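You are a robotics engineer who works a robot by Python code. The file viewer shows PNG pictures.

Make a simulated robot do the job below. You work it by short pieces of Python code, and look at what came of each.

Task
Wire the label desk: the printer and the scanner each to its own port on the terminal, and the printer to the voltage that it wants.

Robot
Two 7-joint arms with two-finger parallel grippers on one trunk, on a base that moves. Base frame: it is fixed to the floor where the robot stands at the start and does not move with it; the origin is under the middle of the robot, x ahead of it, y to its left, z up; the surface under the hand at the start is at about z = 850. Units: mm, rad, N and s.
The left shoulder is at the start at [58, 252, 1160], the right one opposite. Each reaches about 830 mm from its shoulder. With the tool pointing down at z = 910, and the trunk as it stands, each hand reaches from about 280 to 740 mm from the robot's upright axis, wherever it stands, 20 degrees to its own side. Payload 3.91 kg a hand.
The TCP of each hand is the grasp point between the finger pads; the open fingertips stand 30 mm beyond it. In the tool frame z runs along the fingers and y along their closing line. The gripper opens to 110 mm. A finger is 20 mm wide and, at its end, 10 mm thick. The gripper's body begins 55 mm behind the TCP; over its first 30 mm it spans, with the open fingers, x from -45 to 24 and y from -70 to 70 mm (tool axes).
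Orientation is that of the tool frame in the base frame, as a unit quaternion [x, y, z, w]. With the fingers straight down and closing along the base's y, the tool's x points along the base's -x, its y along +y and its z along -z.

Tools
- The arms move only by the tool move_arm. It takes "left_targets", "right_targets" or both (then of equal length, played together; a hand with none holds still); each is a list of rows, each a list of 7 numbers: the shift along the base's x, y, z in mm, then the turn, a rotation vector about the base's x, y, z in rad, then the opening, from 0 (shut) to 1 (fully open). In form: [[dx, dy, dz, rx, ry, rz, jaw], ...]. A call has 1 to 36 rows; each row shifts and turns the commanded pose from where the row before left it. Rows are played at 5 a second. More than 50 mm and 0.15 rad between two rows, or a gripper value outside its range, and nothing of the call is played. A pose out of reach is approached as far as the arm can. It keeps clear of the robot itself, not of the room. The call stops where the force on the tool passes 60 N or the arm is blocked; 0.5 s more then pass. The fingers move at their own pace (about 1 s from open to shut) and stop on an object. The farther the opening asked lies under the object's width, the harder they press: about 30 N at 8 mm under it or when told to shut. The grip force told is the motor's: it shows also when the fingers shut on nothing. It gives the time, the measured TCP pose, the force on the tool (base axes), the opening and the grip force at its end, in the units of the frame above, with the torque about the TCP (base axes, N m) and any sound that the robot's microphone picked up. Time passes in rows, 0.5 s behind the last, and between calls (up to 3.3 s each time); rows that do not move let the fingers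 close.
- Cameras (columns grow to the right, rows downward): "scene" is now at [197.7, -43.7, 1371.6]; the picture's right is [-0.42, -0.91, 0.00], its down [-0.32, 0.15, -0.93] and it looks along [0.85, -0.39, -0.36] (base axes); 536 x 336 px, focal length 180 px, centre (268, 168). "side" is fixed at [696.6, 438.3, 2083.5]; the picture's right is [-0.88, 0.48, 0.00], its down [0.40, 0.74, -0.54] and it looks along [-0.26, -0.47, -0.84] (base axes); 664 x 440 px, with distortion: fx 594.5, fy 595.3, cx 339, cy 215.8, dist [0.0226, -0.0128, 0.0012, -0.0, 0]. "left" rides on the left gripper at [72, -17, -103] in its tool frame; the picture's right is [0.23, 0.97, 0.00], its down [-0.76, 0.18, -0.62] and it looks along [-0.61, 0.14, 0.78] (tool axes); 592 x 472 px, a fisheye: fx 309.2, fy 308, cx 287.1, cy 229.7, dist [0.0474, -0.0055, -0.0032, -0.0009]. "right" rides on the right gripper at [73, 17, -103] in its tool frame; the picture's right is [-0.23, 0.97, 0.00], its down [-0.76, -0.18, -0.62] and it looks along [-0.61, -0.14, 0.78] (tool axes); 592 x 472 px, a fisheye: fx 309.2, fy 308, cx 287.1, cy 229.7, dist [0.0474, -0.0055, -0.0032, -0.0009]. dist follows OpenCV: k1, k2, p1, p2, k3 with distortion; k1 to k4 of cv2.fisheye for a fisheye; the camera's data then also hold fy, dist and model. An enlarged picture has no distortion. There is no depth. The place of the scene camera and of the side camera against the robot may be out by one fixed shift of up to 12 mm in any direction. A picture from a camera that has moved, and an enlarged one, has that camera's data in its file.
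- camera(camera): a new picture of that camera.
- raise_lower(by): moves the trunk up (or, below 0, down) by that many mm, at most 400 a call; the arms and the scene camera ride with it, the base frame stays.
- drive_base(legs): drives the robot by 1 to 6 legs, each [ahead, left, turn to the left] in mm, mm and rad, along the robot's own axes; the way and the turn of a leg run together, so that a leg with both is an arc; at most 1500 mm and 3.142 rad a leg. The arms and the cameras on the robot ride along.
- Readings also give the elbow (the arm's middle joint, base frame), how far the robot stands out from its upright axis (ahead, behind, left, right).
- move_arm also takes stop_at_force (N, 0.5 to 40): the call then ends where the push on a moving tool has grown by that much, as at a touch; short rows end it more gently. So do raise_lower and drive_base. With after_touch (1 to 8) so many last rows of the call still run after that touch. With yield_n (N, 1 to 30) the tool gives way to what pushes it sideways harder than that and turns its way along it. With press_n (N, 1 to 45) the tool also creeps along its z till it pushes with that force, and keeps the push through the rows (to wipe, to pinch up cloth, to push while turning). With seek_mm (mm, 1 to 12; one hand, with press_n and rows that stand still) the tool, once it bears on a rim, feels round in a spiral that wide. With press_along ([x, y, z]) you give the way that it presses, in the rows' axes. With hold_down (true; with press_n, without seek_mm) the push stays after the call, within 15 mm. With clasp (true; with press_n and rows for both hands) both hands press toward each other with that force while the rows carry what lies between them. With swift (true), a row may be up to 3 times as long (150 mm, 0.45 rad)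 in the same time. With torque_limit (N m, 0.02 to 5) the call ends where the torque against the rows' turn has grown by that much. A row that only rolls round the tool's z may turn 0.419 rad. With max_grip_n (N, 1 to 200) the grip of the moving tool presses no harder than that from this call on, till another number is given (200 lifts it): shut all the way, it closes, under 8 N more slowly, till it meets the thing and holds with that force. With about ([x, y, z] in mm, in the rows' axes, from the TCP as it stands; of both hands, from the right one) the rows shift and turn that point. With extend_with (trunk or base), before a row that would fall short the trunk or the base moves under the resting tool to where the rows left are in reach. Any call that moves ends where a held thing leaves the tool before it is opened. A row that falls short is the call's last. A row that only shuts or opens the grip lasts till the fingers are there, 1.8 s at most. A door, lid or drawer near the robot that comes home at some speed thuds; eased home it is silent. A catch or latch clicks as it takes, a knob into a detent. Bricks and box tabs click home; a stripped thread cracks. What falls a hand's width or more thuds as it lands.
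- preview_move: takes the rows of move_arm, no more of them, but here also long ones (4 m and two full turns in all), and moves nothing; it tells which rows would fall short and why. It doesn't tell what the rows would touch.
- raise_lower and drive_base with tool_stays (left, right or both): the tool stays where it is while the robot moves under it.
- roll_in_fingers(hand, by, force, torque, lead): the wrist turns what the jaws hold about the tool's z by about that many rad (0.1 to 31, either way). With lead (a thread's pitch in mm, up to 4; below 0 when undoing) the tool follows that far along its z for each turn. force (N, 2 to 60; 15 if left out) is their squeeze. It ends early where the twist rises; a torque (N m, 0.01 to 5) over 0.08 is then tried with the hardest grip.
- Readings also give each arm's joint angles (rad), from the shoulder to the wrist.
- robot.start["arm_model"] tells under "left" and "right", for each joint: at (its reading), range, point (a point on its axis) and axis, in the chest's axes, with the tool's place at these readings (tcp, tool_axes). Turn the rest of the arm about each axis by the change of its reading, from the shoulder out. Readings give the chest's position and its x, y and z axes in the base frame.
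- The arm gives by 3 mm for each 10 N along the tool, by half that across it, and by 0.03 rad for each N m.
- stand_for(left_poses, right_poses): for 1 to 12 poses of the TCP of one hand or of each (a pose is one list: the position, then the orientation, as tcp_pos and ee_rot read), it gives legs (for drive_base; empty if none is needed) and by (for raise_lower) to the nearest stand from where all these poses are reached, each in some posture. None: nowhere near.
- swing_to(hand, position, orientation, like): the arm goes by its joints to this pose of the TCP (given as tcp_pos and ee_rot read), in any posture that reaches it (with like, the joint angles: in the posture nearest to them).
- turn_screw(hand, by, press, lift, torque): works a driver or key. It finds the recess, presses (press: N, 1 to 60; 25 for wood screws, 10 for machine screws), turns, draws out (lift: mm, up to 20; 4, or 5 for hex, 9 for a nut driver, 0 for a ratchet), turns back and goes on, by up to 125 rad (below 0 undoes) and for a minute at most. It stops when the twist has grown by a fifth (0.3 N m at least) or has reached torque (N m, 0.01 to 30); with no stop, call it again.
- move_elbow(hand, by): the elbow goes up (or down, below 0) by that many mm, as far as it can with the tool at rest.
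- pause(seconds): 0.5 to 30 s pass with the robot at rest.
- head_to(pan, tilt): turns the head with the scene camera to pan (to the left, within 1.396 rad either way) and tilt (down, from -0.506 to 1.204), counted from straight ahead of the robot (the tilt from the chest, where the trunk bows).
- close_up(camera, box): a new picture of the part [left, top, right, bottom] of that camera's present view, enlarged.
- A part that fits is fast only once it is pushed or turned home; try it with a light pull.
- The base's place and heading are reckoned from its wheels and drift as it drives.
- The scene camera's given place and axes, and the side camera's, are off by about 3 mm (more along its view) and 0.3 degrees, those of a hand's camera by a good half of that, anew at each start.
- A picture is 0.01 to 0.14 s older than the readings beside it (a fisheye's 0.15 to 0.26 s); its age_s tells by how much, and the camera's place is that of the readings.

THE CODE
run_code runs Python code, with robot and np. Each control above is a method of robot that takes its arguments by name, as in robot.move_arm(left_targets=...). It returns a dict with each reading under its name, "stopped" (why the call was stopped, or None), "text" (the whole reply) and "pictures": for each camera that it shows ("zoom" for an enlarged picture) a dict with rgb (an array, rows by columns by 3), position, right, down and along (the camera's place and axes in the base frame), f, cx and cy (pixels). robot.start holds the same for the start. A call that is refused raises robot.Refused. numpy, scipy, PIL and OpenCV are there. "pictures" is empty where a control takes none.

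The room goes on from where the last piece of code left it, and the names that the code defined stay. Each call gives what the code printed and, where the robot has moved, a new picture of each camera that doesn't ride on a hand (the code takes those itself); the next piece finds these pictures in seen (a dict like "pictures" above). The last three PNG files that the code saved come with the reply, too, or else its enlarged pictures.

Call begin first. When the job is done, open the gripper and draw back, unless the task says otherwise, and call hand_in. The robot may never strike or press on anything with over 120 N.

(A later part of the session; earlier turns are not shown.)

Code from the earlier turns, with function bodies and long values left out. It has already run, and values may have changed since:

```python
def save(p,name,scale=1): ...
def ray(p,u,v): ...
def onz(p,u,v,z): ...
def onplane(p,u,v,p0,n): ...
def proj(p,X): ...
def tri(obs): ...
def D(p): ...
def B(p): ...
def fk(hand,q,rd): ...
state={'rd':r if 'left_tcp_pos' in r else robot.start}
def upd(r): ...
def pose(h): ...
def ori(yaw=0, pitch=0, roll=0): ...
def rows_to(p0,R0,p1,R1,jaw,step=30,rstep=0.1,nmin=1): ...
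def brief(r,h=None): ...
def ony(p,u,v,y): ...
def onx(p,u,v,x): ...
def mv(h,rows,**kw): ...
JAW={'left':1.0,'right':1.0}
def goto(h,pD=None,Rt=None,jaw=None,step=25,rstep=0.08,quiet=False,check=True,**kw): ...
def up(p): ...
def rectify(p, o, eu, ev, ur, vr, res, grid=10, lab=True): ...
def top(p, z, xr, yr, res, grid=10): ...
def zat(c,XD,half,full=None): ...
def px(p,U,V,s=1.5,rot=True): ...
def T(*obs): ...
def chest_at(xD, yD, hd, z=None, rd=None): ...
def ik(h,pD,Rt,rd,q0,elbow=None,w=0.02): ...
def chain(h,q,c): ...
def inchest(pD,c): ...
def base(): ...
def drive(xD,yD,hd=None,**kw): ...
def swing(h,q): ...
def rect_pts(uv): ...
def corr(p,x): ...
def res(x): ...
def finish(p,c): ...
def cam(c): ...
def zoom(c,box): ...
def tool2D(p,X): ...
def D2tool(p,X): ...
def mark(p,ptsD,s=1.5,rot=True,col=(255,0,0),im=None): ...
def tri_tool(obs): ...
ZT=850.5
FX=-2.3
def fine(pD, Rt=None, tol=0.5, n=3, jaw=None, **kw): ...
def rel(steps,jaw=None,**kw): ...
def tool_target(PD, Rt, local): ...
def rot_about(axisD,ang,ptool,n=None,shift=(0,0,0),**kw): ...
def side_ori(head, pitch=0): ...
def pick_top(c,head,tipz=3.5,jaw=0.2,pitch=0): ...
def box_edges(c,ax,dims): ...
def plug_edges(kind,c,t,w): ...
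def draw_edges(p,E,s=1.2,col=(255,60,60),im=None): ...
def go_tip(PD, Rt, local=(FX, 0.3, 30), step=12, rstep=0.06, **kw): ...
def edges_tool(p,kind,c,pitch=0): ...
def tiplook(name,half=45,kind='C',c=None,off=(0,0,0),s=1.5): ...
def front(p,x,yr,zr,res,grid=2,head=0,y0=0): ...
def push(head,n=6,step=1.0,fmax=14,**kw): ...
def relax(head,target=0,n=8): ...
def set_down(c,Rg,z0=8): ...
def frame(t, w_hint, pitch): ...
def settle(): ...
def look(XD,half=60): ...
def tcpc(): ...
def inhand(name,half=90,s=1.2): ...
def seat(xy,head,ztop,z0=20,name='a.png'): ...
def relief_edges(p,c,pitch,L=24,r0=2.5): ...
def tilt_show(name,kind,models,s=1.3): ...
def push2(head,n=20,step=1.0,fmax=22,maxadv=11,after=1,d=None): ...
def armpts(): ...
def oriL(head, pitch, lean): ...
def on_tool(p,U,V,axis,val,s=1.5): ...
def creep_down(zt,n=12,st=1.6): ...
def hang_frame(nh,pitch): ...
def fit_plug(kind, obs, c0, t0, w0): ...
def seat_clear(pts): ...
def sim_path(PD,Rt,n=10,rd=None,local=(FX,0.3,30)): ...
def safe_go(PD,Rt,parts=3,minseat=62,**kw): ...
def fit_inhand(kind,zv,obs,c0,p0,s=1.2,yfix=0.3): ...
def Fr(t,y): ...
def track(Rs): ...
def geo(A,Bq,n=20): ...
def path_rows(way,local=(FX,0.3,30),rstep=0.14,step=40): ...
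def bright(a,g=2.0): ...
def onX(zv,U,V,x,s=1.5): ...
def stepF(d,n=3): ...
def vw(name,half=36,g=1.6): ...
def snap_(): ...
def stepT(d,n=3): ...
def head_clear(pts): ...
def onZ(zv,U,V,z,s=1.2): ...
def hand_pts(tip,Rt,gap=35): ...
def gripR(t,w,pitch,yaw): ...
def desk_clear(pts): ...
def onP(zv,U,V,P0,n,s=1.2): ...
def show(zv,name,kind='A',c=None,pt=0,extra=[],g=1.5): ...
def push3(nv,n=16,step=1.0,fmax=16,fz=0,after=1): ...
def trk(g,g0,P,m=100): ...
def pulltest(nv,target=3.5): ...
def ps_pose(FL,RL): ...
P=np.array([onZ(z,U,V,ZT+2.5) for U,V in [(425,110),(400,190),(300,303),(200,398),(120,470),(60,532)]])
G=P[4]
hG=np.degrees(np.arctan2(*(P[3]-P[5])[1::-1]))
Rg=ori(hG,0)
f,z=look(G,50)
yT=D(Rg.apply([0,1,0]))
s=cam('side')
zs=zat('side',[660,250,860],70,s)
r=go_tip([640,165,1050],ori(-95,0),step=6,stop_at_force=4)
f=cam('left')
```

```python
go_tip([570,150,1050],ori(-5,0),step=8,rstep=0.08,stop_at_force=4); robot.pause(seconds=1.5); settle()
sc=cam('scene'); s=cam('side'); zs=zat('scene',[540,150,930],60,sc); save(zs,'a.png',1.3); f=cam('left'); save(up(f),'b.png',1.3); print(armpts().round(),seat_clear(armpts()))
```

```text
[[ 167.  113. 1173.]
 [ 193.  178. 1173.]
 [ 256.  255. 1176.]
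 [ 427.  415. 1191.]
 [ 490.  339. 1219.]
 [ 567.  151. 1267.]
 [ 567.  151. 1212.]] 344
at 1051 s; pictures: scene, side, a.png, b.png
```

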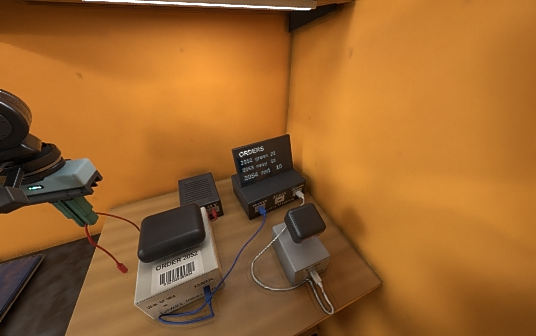

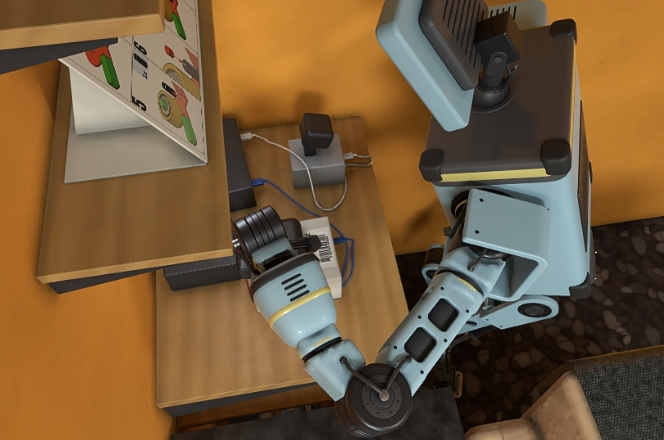

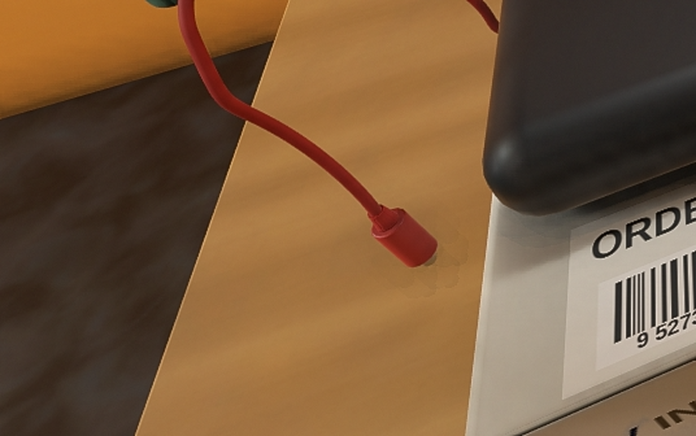

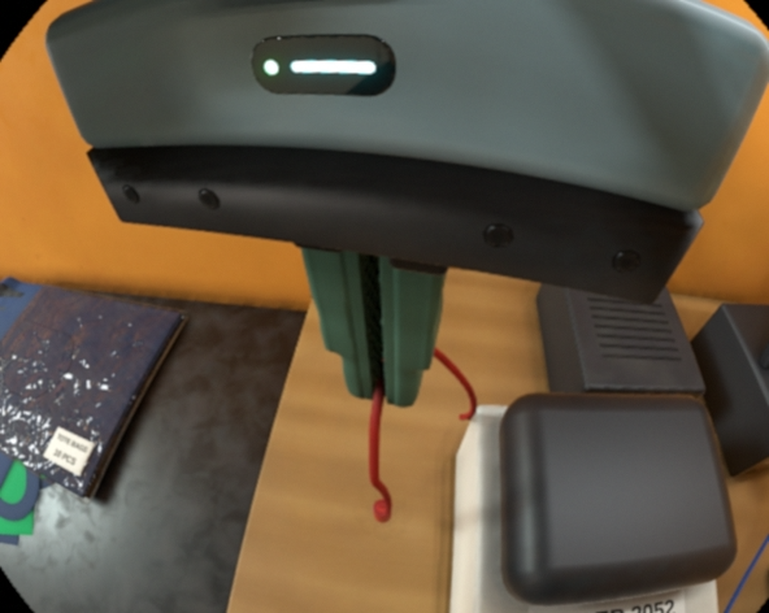

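```python
X,e=T(px(f,382,512,1.3),(zs,405/1.3,238/1.3)); print(X,e)
Rl=ori(-5,0)
dz=X[2]-24-ZT; print(dz)
go_tip([565,155,1050-dz],Rl,step=6,stop_at_force=3)
z1_=1050-dz
go_tip([610,152,z1_-45],Rl,step=5,stop_at_force=3)
sc=cam('scene'); zs=zat('scene',[560,150,900],60,sc); save(zs,'a.png',1.3)
go_tip([650,148,905],Rl,step=5,stop_at_force=3)
r=go_tip([668,145,858],Rl,step=5,stop_at_force=3); brief(r,'left')
f=cam('left'); save(up(f),'b.png',1.3); s=cam('side'); zs=zat('side',[560,150,860],90,s); save(zs,'c.png',1.3)
```

```text
[547.36 149.61 893.62] [2.73, 2.73]
19.122546474761407
left tcpD [667.22 145.89 887.5 ] F_D [-0.15 -0.48 -0.8 ] gap 3.4 gf 14.3 elbowD [ 460.97  367.   1139.3 ] q [1.772, 1.073, -1.58, 1.616, 1.464, -1.395, 0.845]
  | left joints allow a turn about the tool's z of: [3.84, -2.094]
  | stops so far: 2
at 1065 s; pictures: scene, side, a.png, b.png, c.png
```

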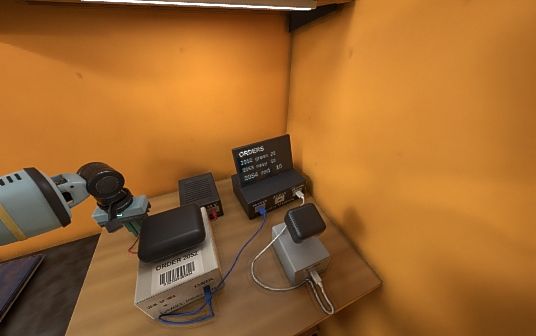

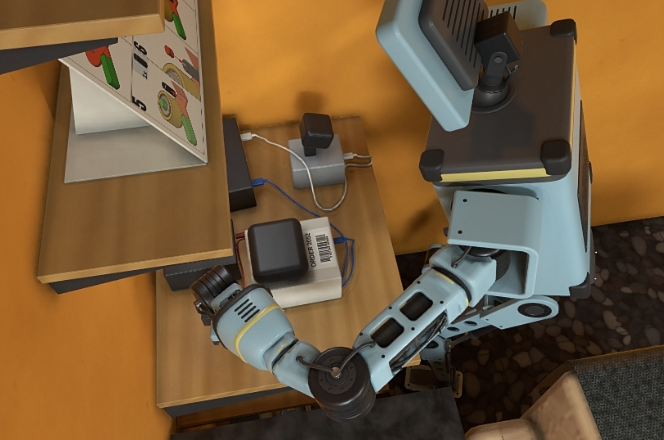

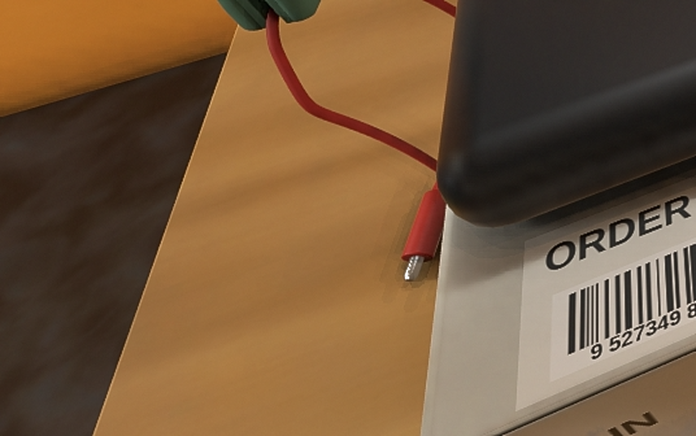

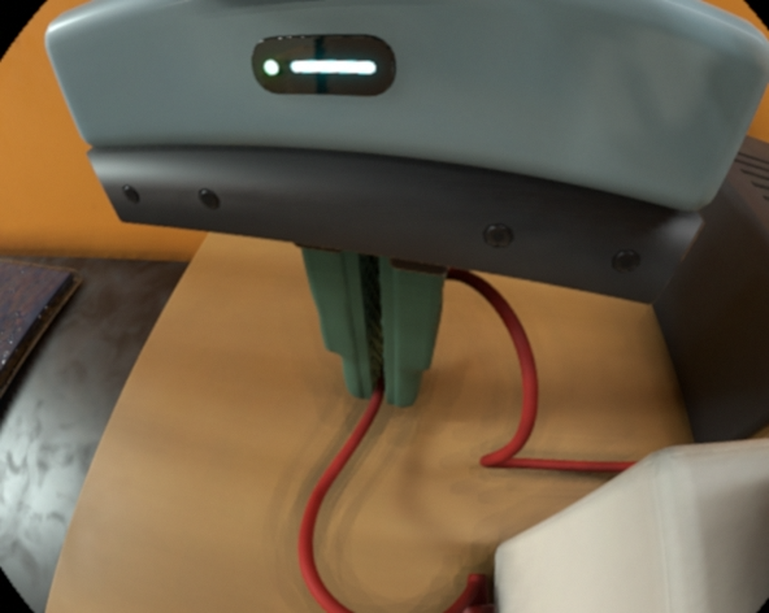

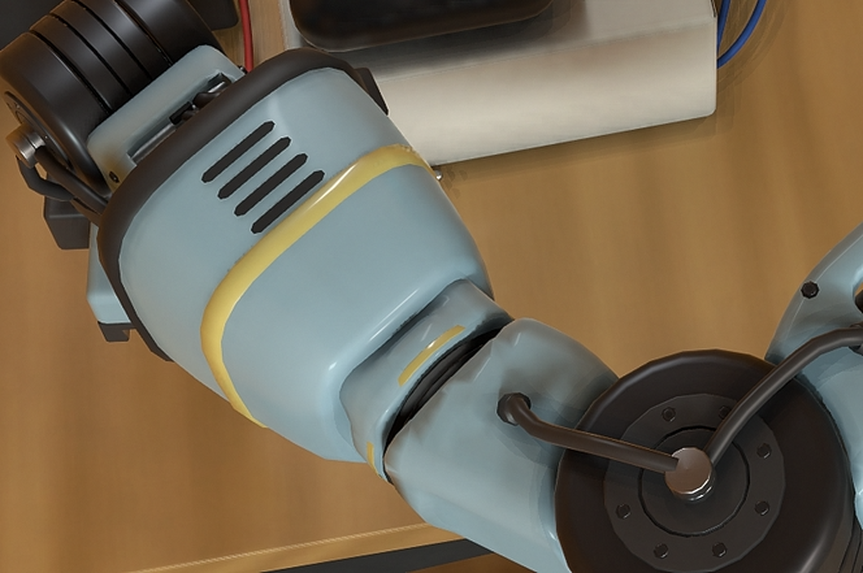

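```python
r=go_tip([695,205,858],ori(10,0),step=4,stop_at_force=3); robot.pause(seconds=1); settle()
f=cam('left'); save(up(f),'b.png',1.3); sc=cam('scene'); zs=zat('scene',[620,150,860],45,sc); save(zs,'a.png',1.3)
```

```text
at 1071 s; pictures: scene, side, b.png, a.png
```

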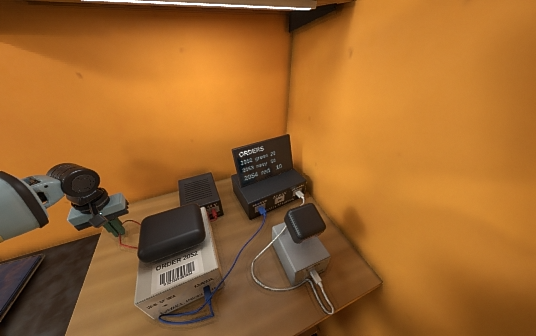

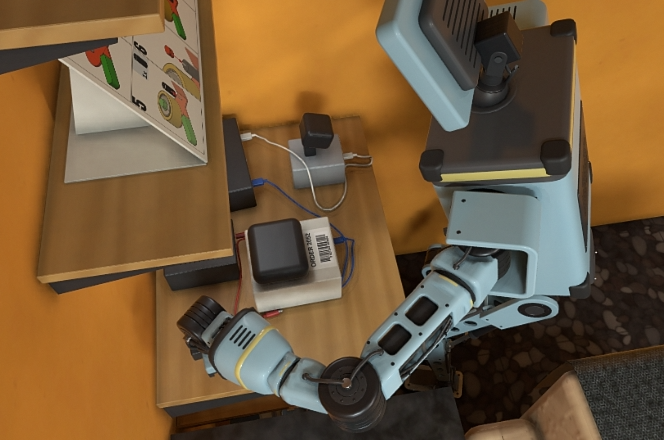

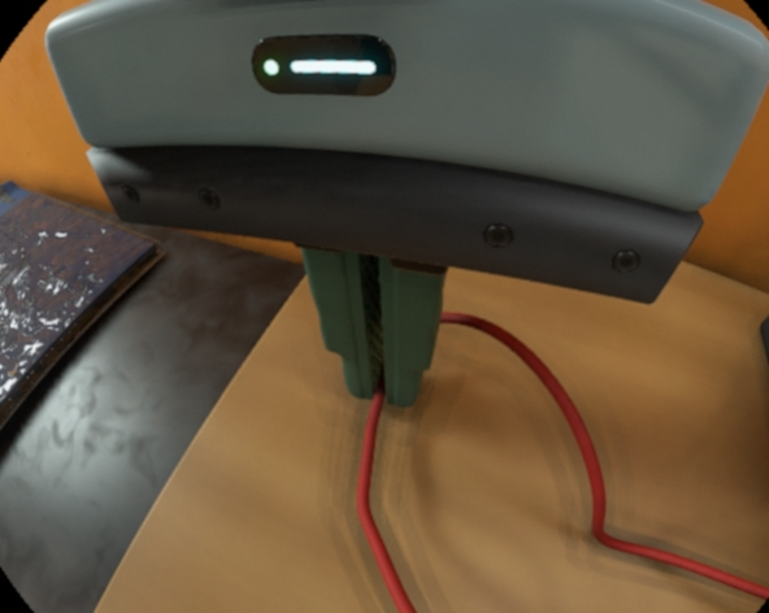

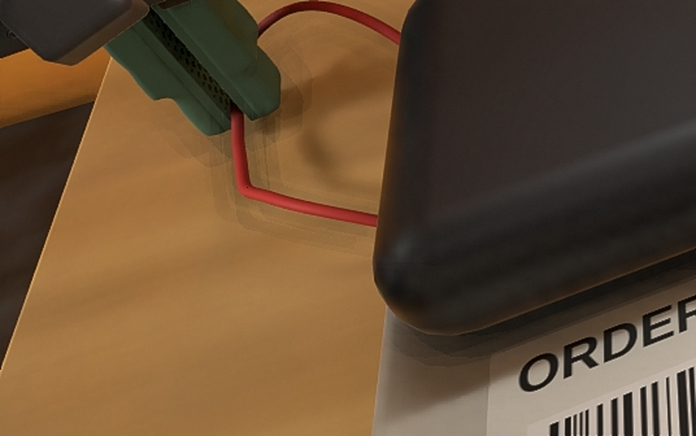

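```python
r=go_tip([755,228,858],ori(0,0),step=4,stop_at_force=3); robot.pause(seconds=1); settle()
f=cam('left'); save(up(f),'b.png',1.3); s=cam('side'); zs=zat('side',[650,150,860],70,s); save(zs,'a.png',1.3); brief(r,'left')
```

```text
left tcpD [753.5  229.44 887.8 ] F_D [-0.15 -1.42  0.3 ] gap 3.4 gf 13.9 elbowD [ 473.03  350.94 1135.1 ] q [1.778, 1.009, -1.559, 1.14, 1.539, -1.388, 0.517]
  | left joints allow a turn about the tool's z of: [3.491, -2.443]
  | stops so far: 2
at 1076 s; pictures: scene, side, b.png, a.png
```

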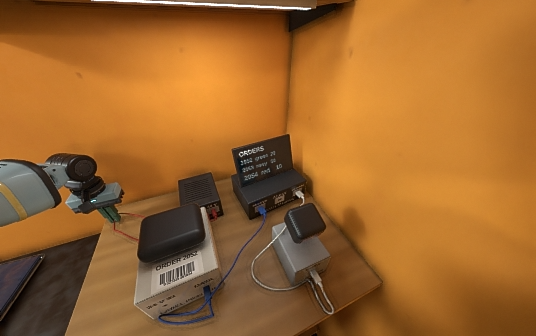

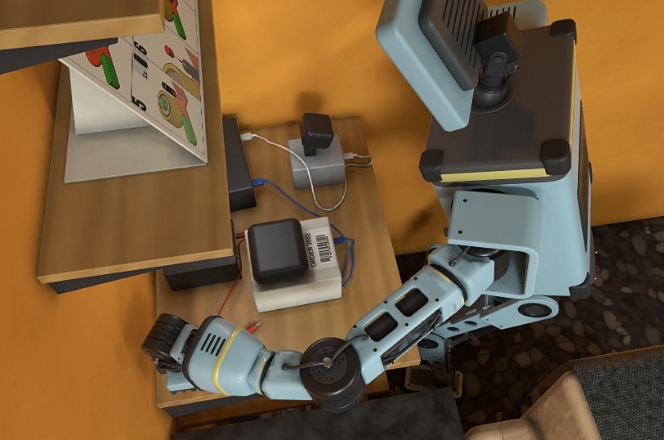

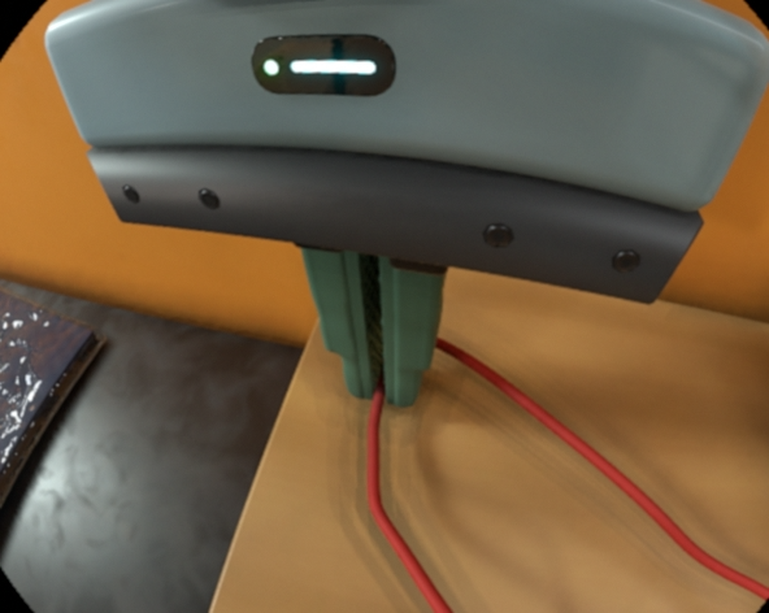

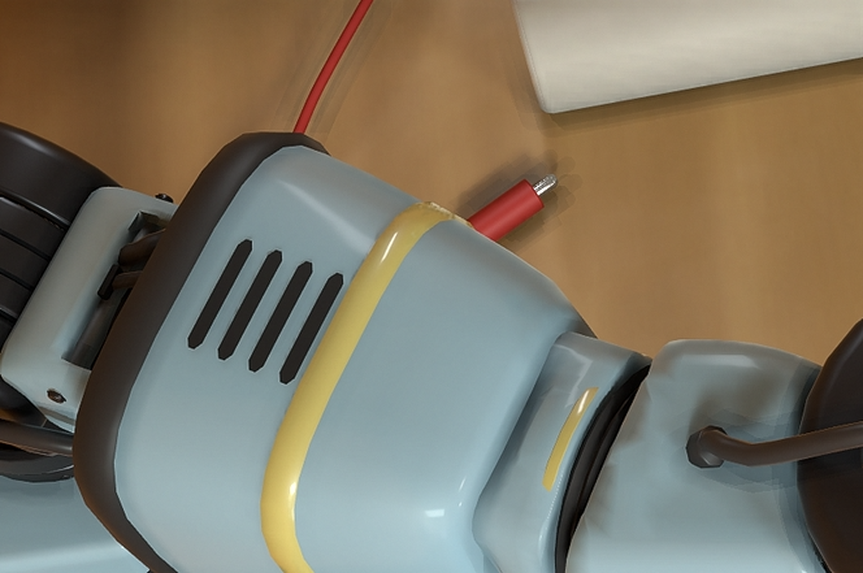

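```python
go_tip([750,218,854],ori(-10,0),step=3,stop_at_force=3)
rel([[0,0,0]]*2,jaw=0.08,max_grip_n=200); rel([[0,0,0]]*2,jaw=0.2); rel([[0,0,8]]*5)
r=safe_go([690,170,975],ori(-100,0),3,step=15,rstep=0.1); brief(r,'left')
f,z=look([630,140,856],110); save(up(z),'a.png',1.2); save(up(f),'b.png',1.3)
```

```text
part 1 elbow [ 468.  366. 1159.] seat 345 head 473 []
 part 2 elbow [ 462.  375. 1165.] seat 345 head 472 []
 part 3 elbow [ 459.  379. 1174.] seat 346 head 472 []
left tcpD [ 688.13  172.18 1005.2 ] F_D [0.79 0.48 0.2 ] gap 21.3 gf 0.0 elbowD [ 457.53  378.3  1176.2 ] q [1.963, 1.112, -1.496, 1.56, 1.567, -1.637, -0.918]
  | left joints allow a turn about the tool's z of: [2.094, -3.84]
  | stops so far: 2
at 1086 s; pictures: scene, side, a.png, b.png
```

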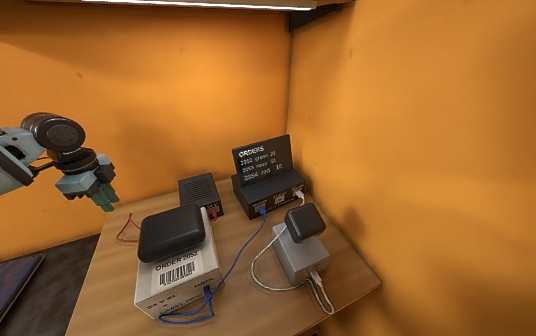

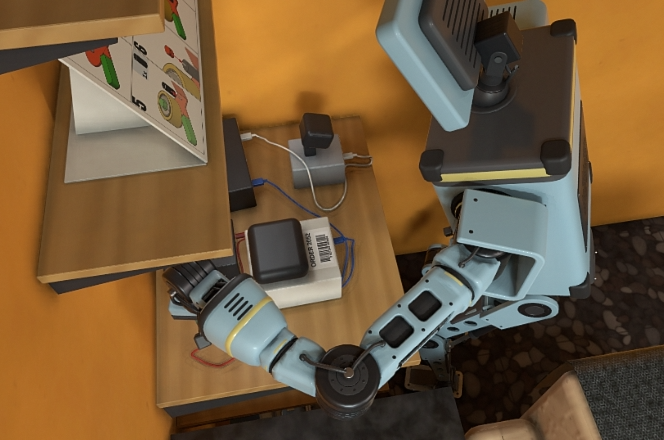

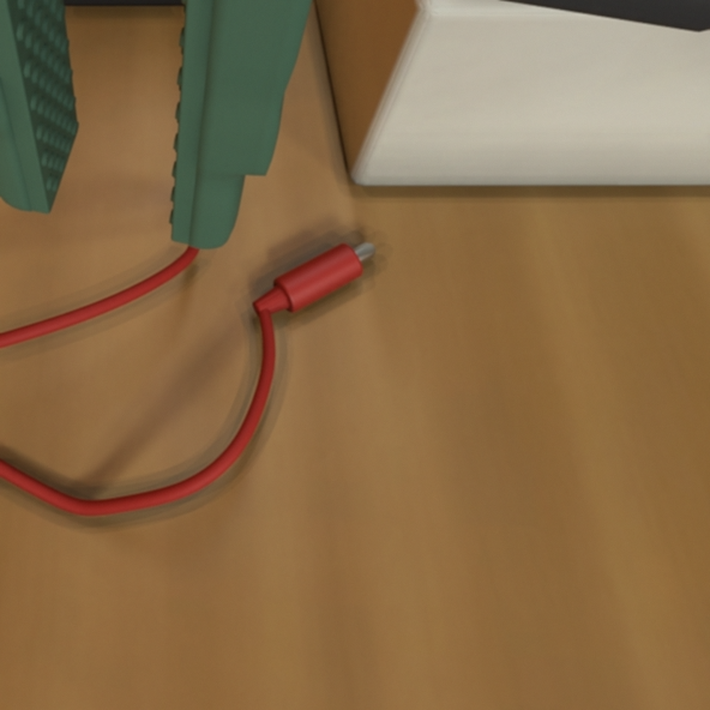

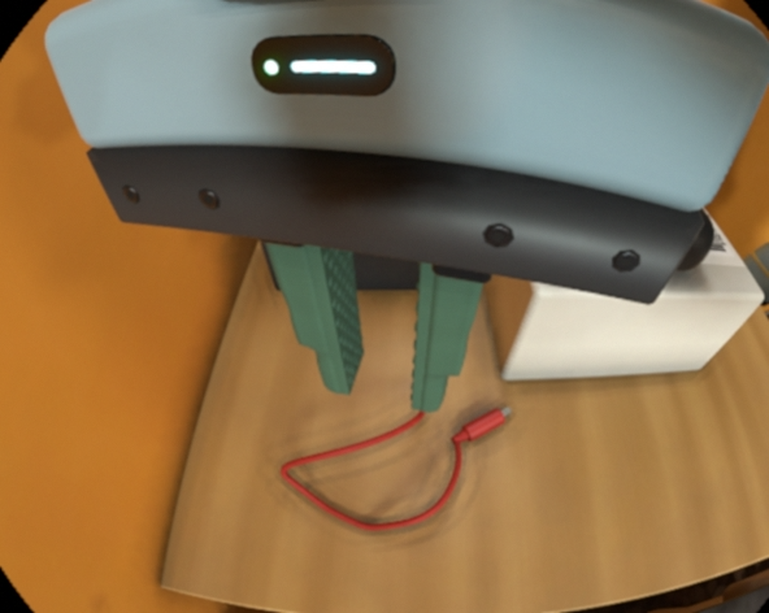

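```python
P=np.array([onZ(z,U,V,ZT+6) for U,V in [(370,248),(355,258),(283,296),(258,308)]]); hR=np.degrees(np.arctan2(*(P[0]-P[3])[1::-1])); print(P.round(1),hR,np.linalg.norm(np.diff(P,axis=0),axis=1))
cR=(P[1]+P[2])/2; print('printer corner',onZ(z,355,183,ZT+1),onZ(z,700,185,ZT+1))
def printer_clear(P):
    d1=[np.linalg.norm(p-np.clip(p,[420,-62,850],[610,99,952])) for p in P]; d2=[np.linalg.norm(p-np.clip(p,[475,-50,950],[608,82,992])) for p in P]
    return round(min(d1),1),round(min(d2),1)
def hand_dense(tip,Rt,gap=24):
    tcp=tool_target(tip,Rt,[FX,0.3,30]); P=[]
    for x in np.linspace(-17,17,3):
        for y in np.linspace(-58,58,9): P.append((x,y,-55))
    for x in np.linspace(-45,24,5):
        for y in np.linspace(-62,62,9): P+=[(x,y,-55),(x,y,-85)]
    for x in (-12,8):
        for y in (-gap/2-16,gap/2+16): P+=[(x,y,10),(x,y,-40)]
    return np.array([tcp+D(Rt.apply(p)) for p in P])
for rl in (0,5,10):
  for pt in (0,8):
    Rt=ori(hR,pt,rl); print(rl,pt,printer_clear(hand_dense(cR-4*np.array([np.cos(np.radians(hR)),np.sin(np.radians(hR)),0])+[0,0,-5],Rt)))
```

```text
[[605.9 123.  856.5]
 [611.7 127.  856.5]
 [637.5 141.7 856.5]
 [646.1 146.2 856.5]] -149.9770011578375 [ 6.96 29.77  9.69]
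printer corner [606.5  94.4 851.5] [476.52  89.23 851.5 ]
0 0 (np.float64(0.0), np.float64(6.2))
0 8 (np.float64(7.0), np.float64(17.6))
5 0 (np.float64(0.0), np.float64(2.1))
5 8 (np.float64(3.9), np.float64(14.9))
10 0 (np.float64(0.0), np.float64(3.5))
10 8 (np.float64(6.6), np.float64(15.9))
at 1086 s; pictures: none, as the robot has not moved
```

```python
Rg=ori(hR,10); JAW['left']=0.22; tR=np.array([np.cos(np.radians(hR)),np.sin(np.radians(hR)),0])
tipT=cR-4*tR
safe_go([tipT[0]+15,tipT[1]+15,930],Rg,2,step=12,rstep=0.08)
go_tip([tipT[0],tipT[1],882],Rg,step=5,stop_at_force=3)
f,z=look(cR,50); save(up(z),'a.png',1.2); save(up(f),'b.png',1.3); print(D2tool(f,cR)); brief(state['rd'],'left')
```

```text
part 1 elbow [ 454.  385. 1167.] seat 344 head 473 []
 part 2 elbow [ 454.  385. 1155.] seat 342 head 465 []
[-0.38  2.12 57.6 ]
left tcpD [632.6 140.8 912.7] F_D [ 0.22  0.29 -0.4 ] gap 24.6 gf 0.1 elbowD [ 454.74  383.37 1144.8 ] q [1.784, 1.122, -1.548, 1.665, 1.646, -1.461, -1.707]
  | stops so far: 2
at 1092 s; pictures: scene, side, a.png, b.png
```

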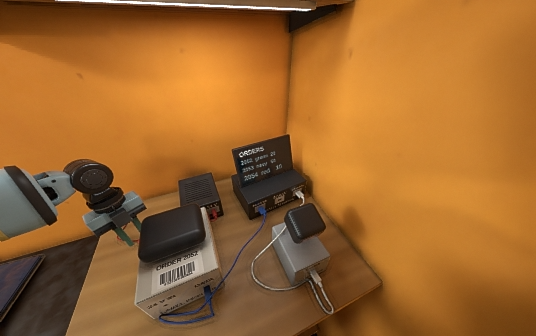

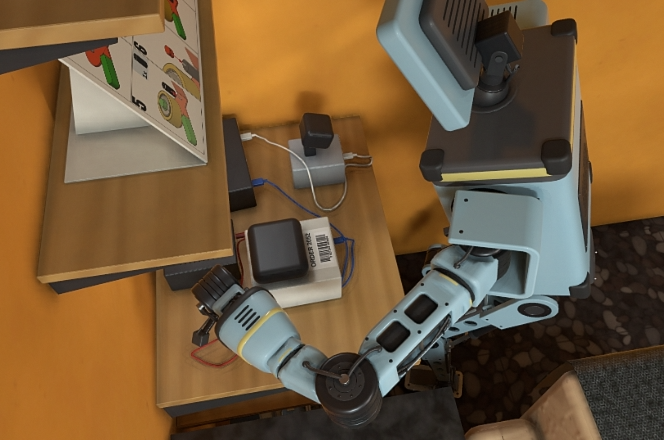

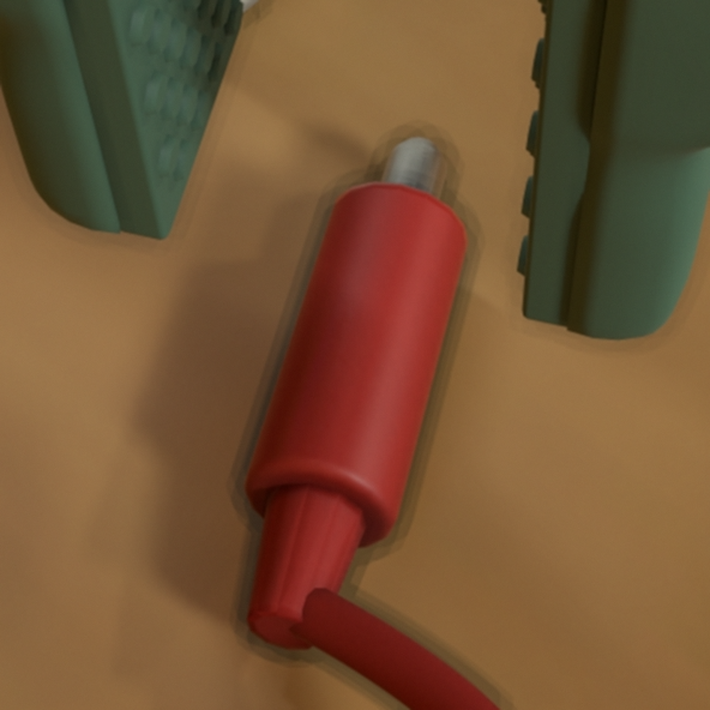

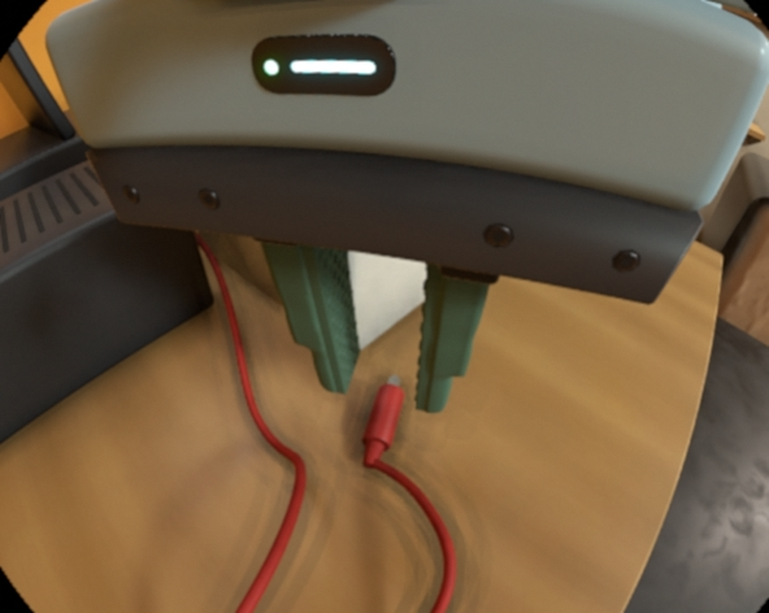

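```python
P=np.array([onZ(z,U,V,ZT+5.8) for U,V in [(418,150),(400,222),(318,510),(282,627)]]); print(P.round(1),np.degrees(np.arctan2(*(P[0]-P[3])[1::-1])),np.linalg.norm(np.diff(P,axis=0),axis=1))
cR=(P[1]+P[2])/2; tipNow=tool2D(f,[FX,0.3,30]); d=cR-4*tR-tipNow; d[2]=0; print(d)
rel([list(d/2+[0,0,-9])]*2)
r=rel([[0,0,-1.5]]*14,stop_at_force=2); f=cam('left'); print(r['stopped'] is not None,tool2D(f,[FX,0.3,30]),D(r['left_wrist_force']))
rel([[0,0,0.3]]); r=rel([[0,0,0]],jaw=0.15); r=rel([[0,0,0]],jaw=0.0); r=rel([[0,0,0]]*2); brief(r,'left')
f,zh0=inhand('a.png',60)
rel([[1,2,4]]*5); f,zh=inhand('b.png',60)
```

```text
[[606.1 124.5 856.3]
 [613.3 129.  856.3]
 [638.6 143.7 856.3]
 [647.4 148.6 856.3]] -149.77697458692657 [ 8.5  29.23 10.06]
[3.31 1.16 0.  ]
True [629.56 138.91 852.59] [-0.5  -0.38  0.7 ]
left tcpD [635.15 141.99 881.2 ] F_D [-0.07  0.51  0.8 ] gap 11.2 gf 29.7 elbowD [ 455.69  379.04 1130.2 ] q [1.726, 1.101, -1.557, 1.62, 1.62, -1.403, -1.733]
  | left joints allow a turn about the tool's z of: [1.222, -4.712]
  | stops so far: 2
at 1100 s; pictures: scene, side, a.png, b.png
```

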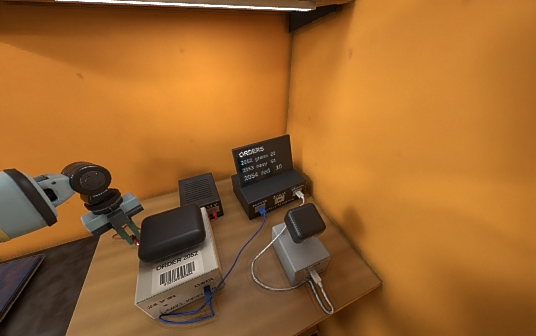

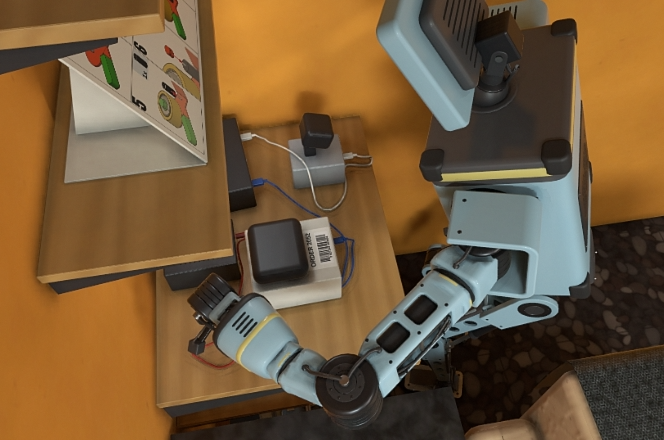

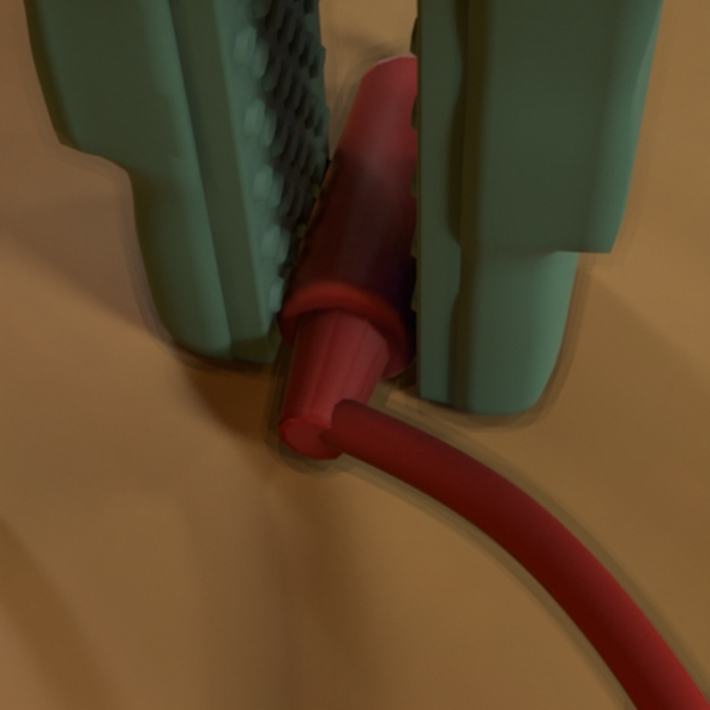

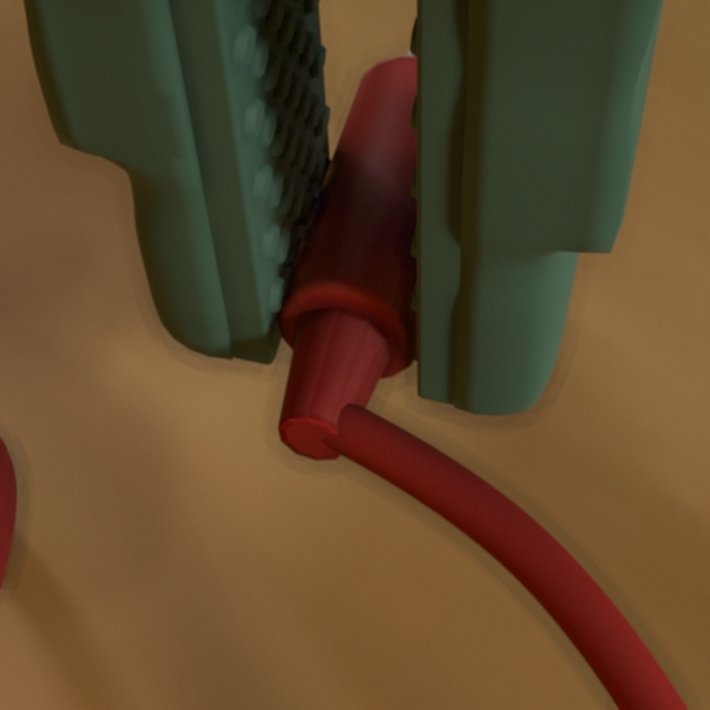

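```python
zt0=tool2D(zh0,[FX,0.3,30])[2]+4.1
P=np.array([D2tool(zh0,onZ(zh0,U,V,zt0)) for U,V in [(347,330),(310,438)]]); print(P.round(2))
a_=np.radians(10); tt=np.array([-np.cos(a_),0,np.sin(a_)]); TIP=np.array([P[0,0],0.4,P[0,2]])+37.1*tt; print(TIP)
safe_go([625,165,900],ori(-150,10),1,step=8)
r=safe_go([510,175,900],ori(-140,10),2,step=10); print(D(r['left_wrist_force']))
r=drive(-90,-45,-14,tool_stays='left'); assert not r['stopped']
r=safe_go([400,165,900],ori(-110,10),2,step=10); print(D(r['left_wrist_force']))
f=cam('left'); save(up(f),'b.png',1.3)
```

```text
[[ 6.18  0.42 24.38]
 [16.99  0.72 22.52]]
[-30.36   0.4   30.82]
 part 1 elbow [ 439.  400. 1149.] seat 339 head 466 []
 part 1 elbow [ 407.  431. 1153.] seat 335 head 452 []
 part 2 elbow [ 373.  456. 1160.] seat 333 head 444 []
[-0.33  1.26  0.3 ]
base [-89.4 -44.  -13.8] stands [607.0, 280.0, 572.0, 339.0]
left tcpD [516.33 178.15 929.4 ] F_D [-0.35  0.41 -0.1 ] gap 11.2 gf 30.1 elbowD [ 293.33  379.68 1139.7 ] q [1.806, 0.948, -1.497, 1.433, 1.656, -1.517, -1.731]
right tcpD [-129.15 -276.65  362.  ] F_D [-0.38  0.5   0.3 ] gap 21.5 gf 0.0 elbowD [-198.57 -291.54  852.2 ] q [0.017, 0.07, -0.244, 0.588, -2.128, 0.017, -1.534]
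  | stops so far: 2
 part 1 elbow [ 260.  419. 1142.] seat 297 head 441 []
 part 2 elbow [ 226.  449. 1145.] seat 296 head 443 []
[-0.16  0.47 -1.5 ]
at 1112 s; pictures: scene, side, b.png
```

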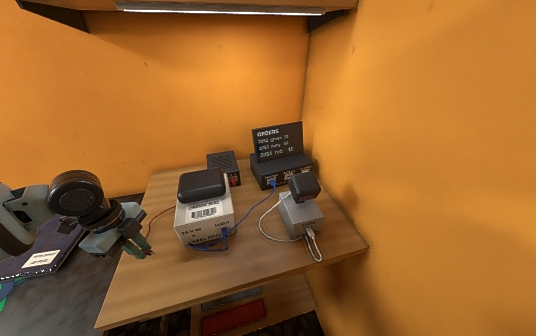

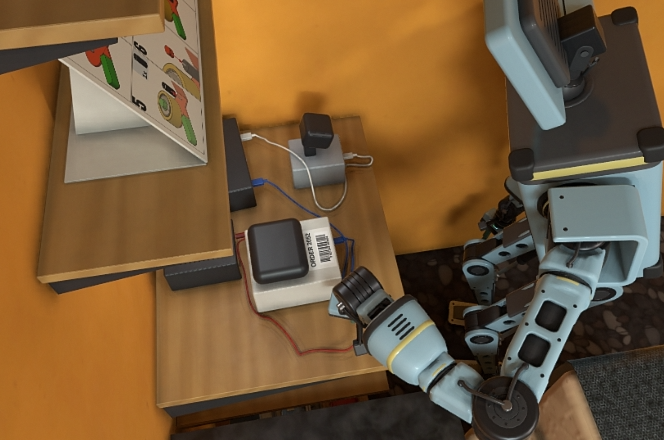

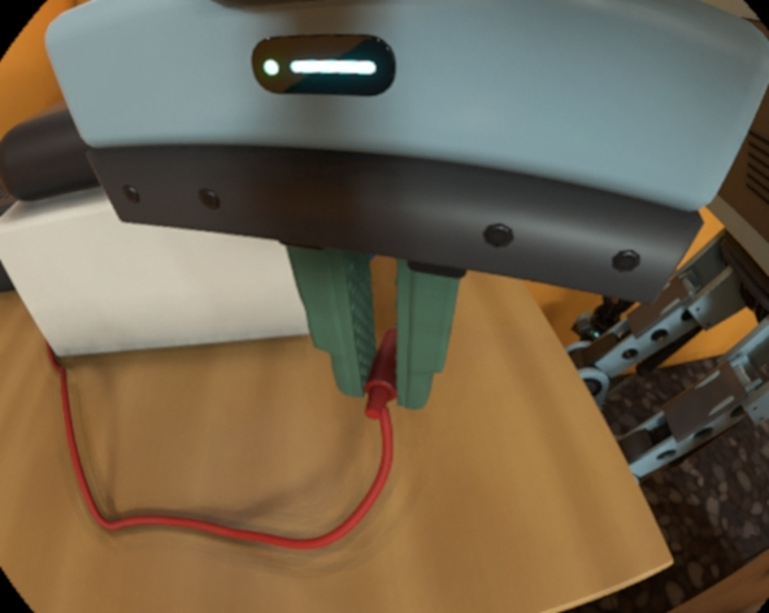

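```python
r=safe_go([380,120,912],ori(-60,10),2,step=10,rstep=0.08); print(D(r['left_wrist_force']))
r=safe_go([365,85,915],ori(2.5,10),2,step=10,rstep=0.08); print(D(r['left_wrist_force']))
JP=np.array([425,55,896.])
f1,zj1=look(JP,70); save(bright(up(zj1),1.3),'a.png',1.2); save(up(f1),'b.png',1.3); brief(state['rd'],'left')
```

```text
part 1 elbow [ 230.  447. 1147.] seat 298 head 423 []
 part 2 elbow [ 240.  438. 1142.] seat 295 head 397 []
[-0.38 -0.45  0.1 ]
 part 1 elbow [ 257.  421. 1138.] seat 295 head 370 []
 part 2 elbow [ 286.  386. 1132.] seat 293 head 331 []
[-0.41 -0.35 -0.9 ]
left tcpD [358.2   82.79 943.5 ] F_D [-0.13  0.38 -0.5 ] gap 11.2 gf 30.1 elbowD [ 284.81  389.13 1131.2 ] q [1.754, 0.967, -1.482, 2.271, 1.246, -1.587, 1.573]
  | stops so far: 2
at 1119 s; pictures: scene, side, a.png, b.png
```

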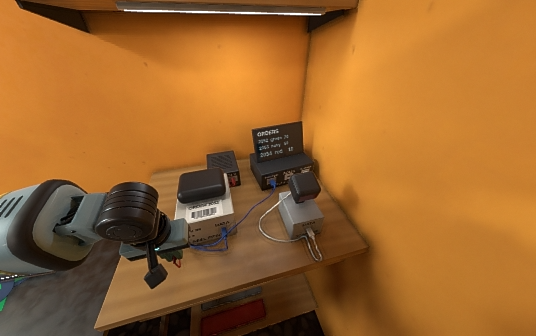

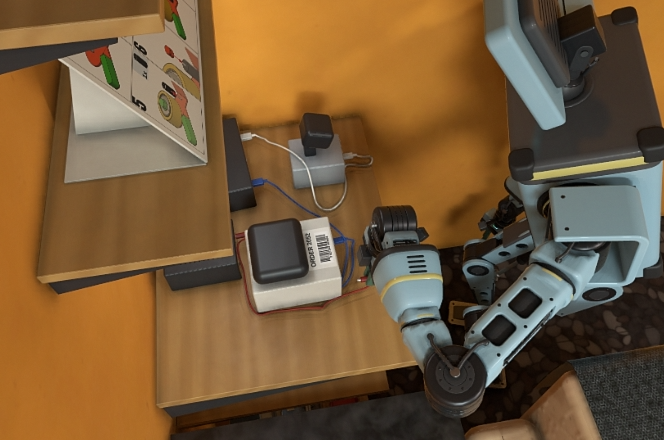

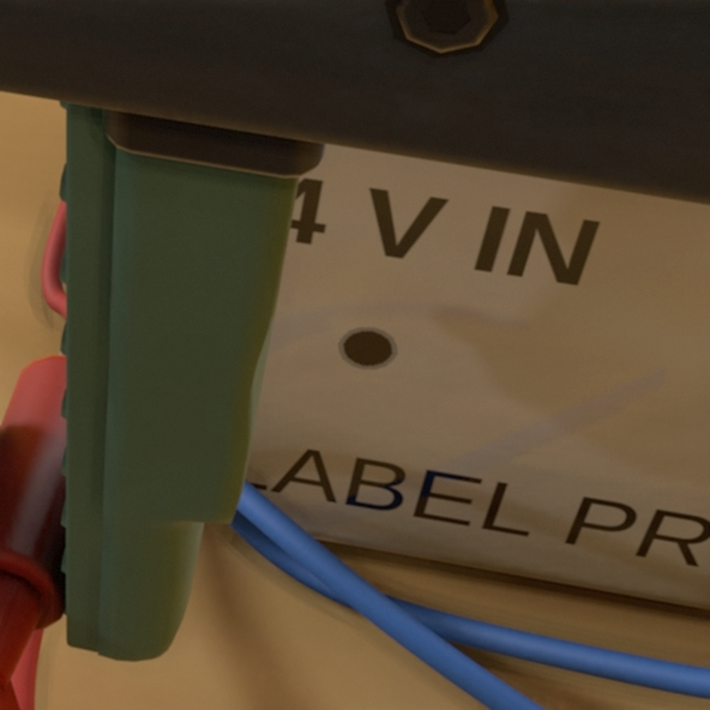

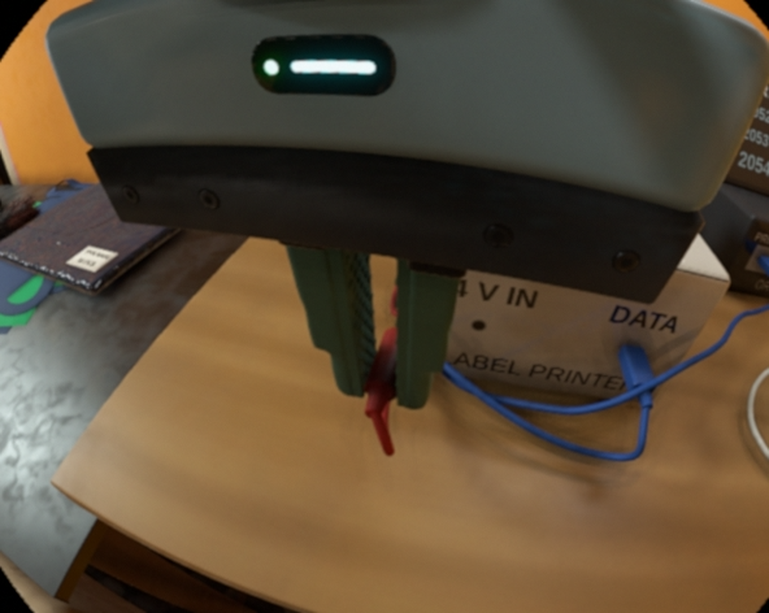

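```python
Rs=ori(2.5,10)
go_tip([402,46,903],Rs,local=TIP,step=5,stop_at_force=3); brief(state['rd'],'left')
f2,zj2=look(JP,45); save(bright(up(zj2),1.3),'a.png',1.2); save(up(f2),'b.png',1.3)
a,b=onZ(zj1,330,545,ZT+1),onZ(zj1,700,608,ZT+1); print(a,b,np.degrees(np.arctan2(b[0]-a[0],a[1]-b[1])))
```

```text
left tcpD [368.48  43.5  926.1 ] F_D [0.79 0.16 0.  ] gap 11.2 gf 30.3 elbowD [ 310.17  349.94 1120.3 ] q [1.724, 0.833, -1.492, 2.18, 1.206, -1.587, 1.628]
  | left joints allow a turn about the tool's z of: [4.712, -1.396]
  | stops so far: 2
[428.16  48.79 851.5 ] [431.53  -8.65 851.5 ] 3.3589200645606487
at 1122 s; pictures: scene, side, a.png, b.png
```

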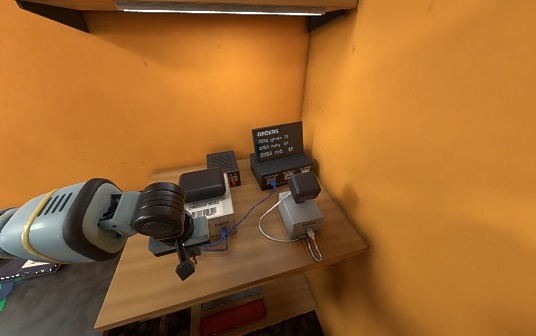

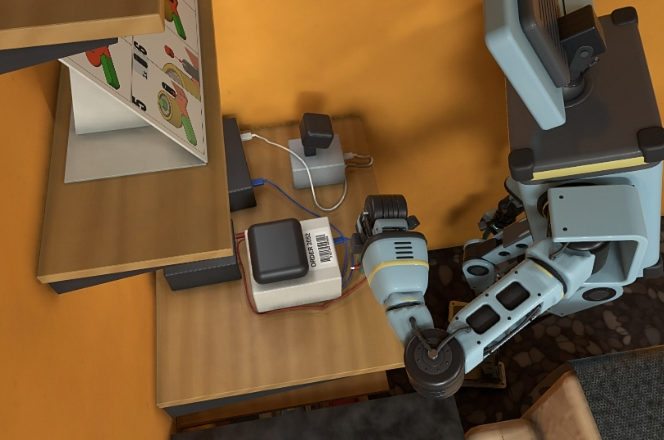

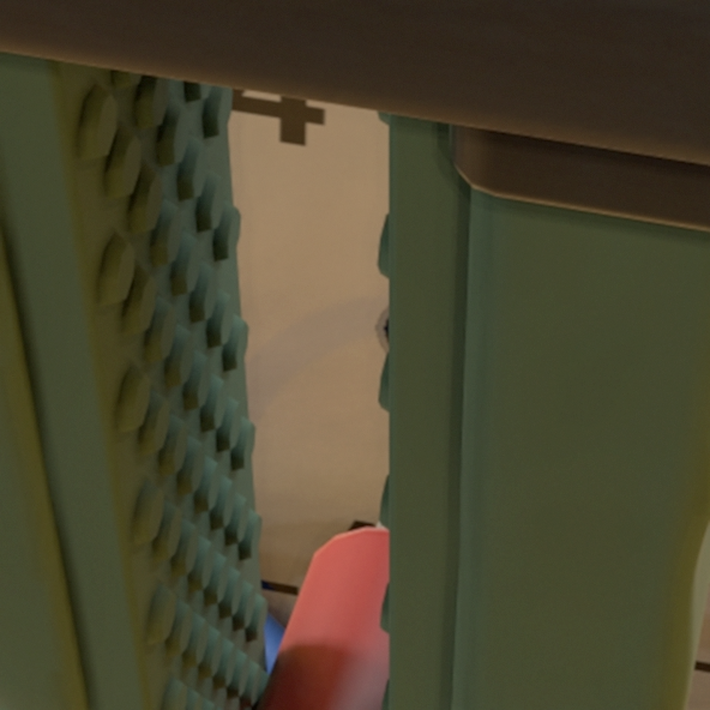

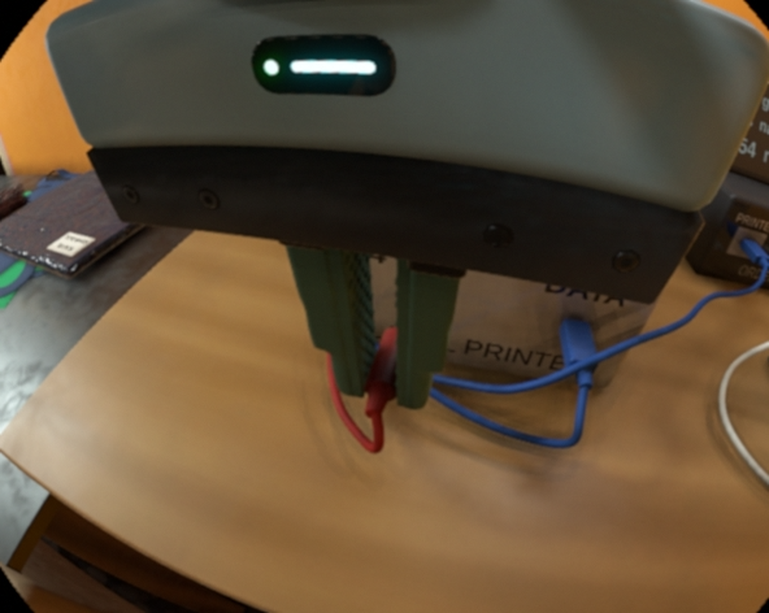

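```python
print(T(px(zj1,309,244,1.2),px(zj2,304,145,1.2)),T(px(zj1,344,347,1.2),px(zj2,385,328,1.2)))
hJ=np.radians(3.0); nJ=np.array([np.cos(hJ),np.sin(hJ),0]); P0=np.array([427.5,48.8,0]); Rs=ori(3.0,10)
JP=onP(zj1,368,348,P0,nJ); print(JP,onP(zj2,385,328,P0,nJ))
off=np.array([0.3,-5,-3.5])
go_tip(JP-8*nJ+off,Rs,local=TIP,step=4,stop_at_force=3)
r=rel([list(nJ*0.8)]*18,stop_at_force=2); print(r['stopped']); r=rel([[0,0,0]]*3)
f=cam('left'); tipD=tool2D(f,TIP); print(tipD,(tipD-JP)@nJ,D(r['left_mean force']))
zD=zat('left',tipD,36,f); save(bright(up(zD),1.4),'a.png',1.5)
```

```text
(array([427.93,  60.72, 912.22]), [1.04, 1.04]) (array([427.17,  53.29, 896.09]), [1.15, 1.15])
[427.43  50.16 895.03] [427.28  52.96 897.47]
stopped in row 16 (left hand): the force on the tool changed by as much as was asked; the commanded pose now lies on the row's line, as far along as the tool got
[428.01  46.04 894.77] 0.36017952165975037 [-0.84 -0.31  0.07]
at 1128 s; pictures: scene, side, a.png
```

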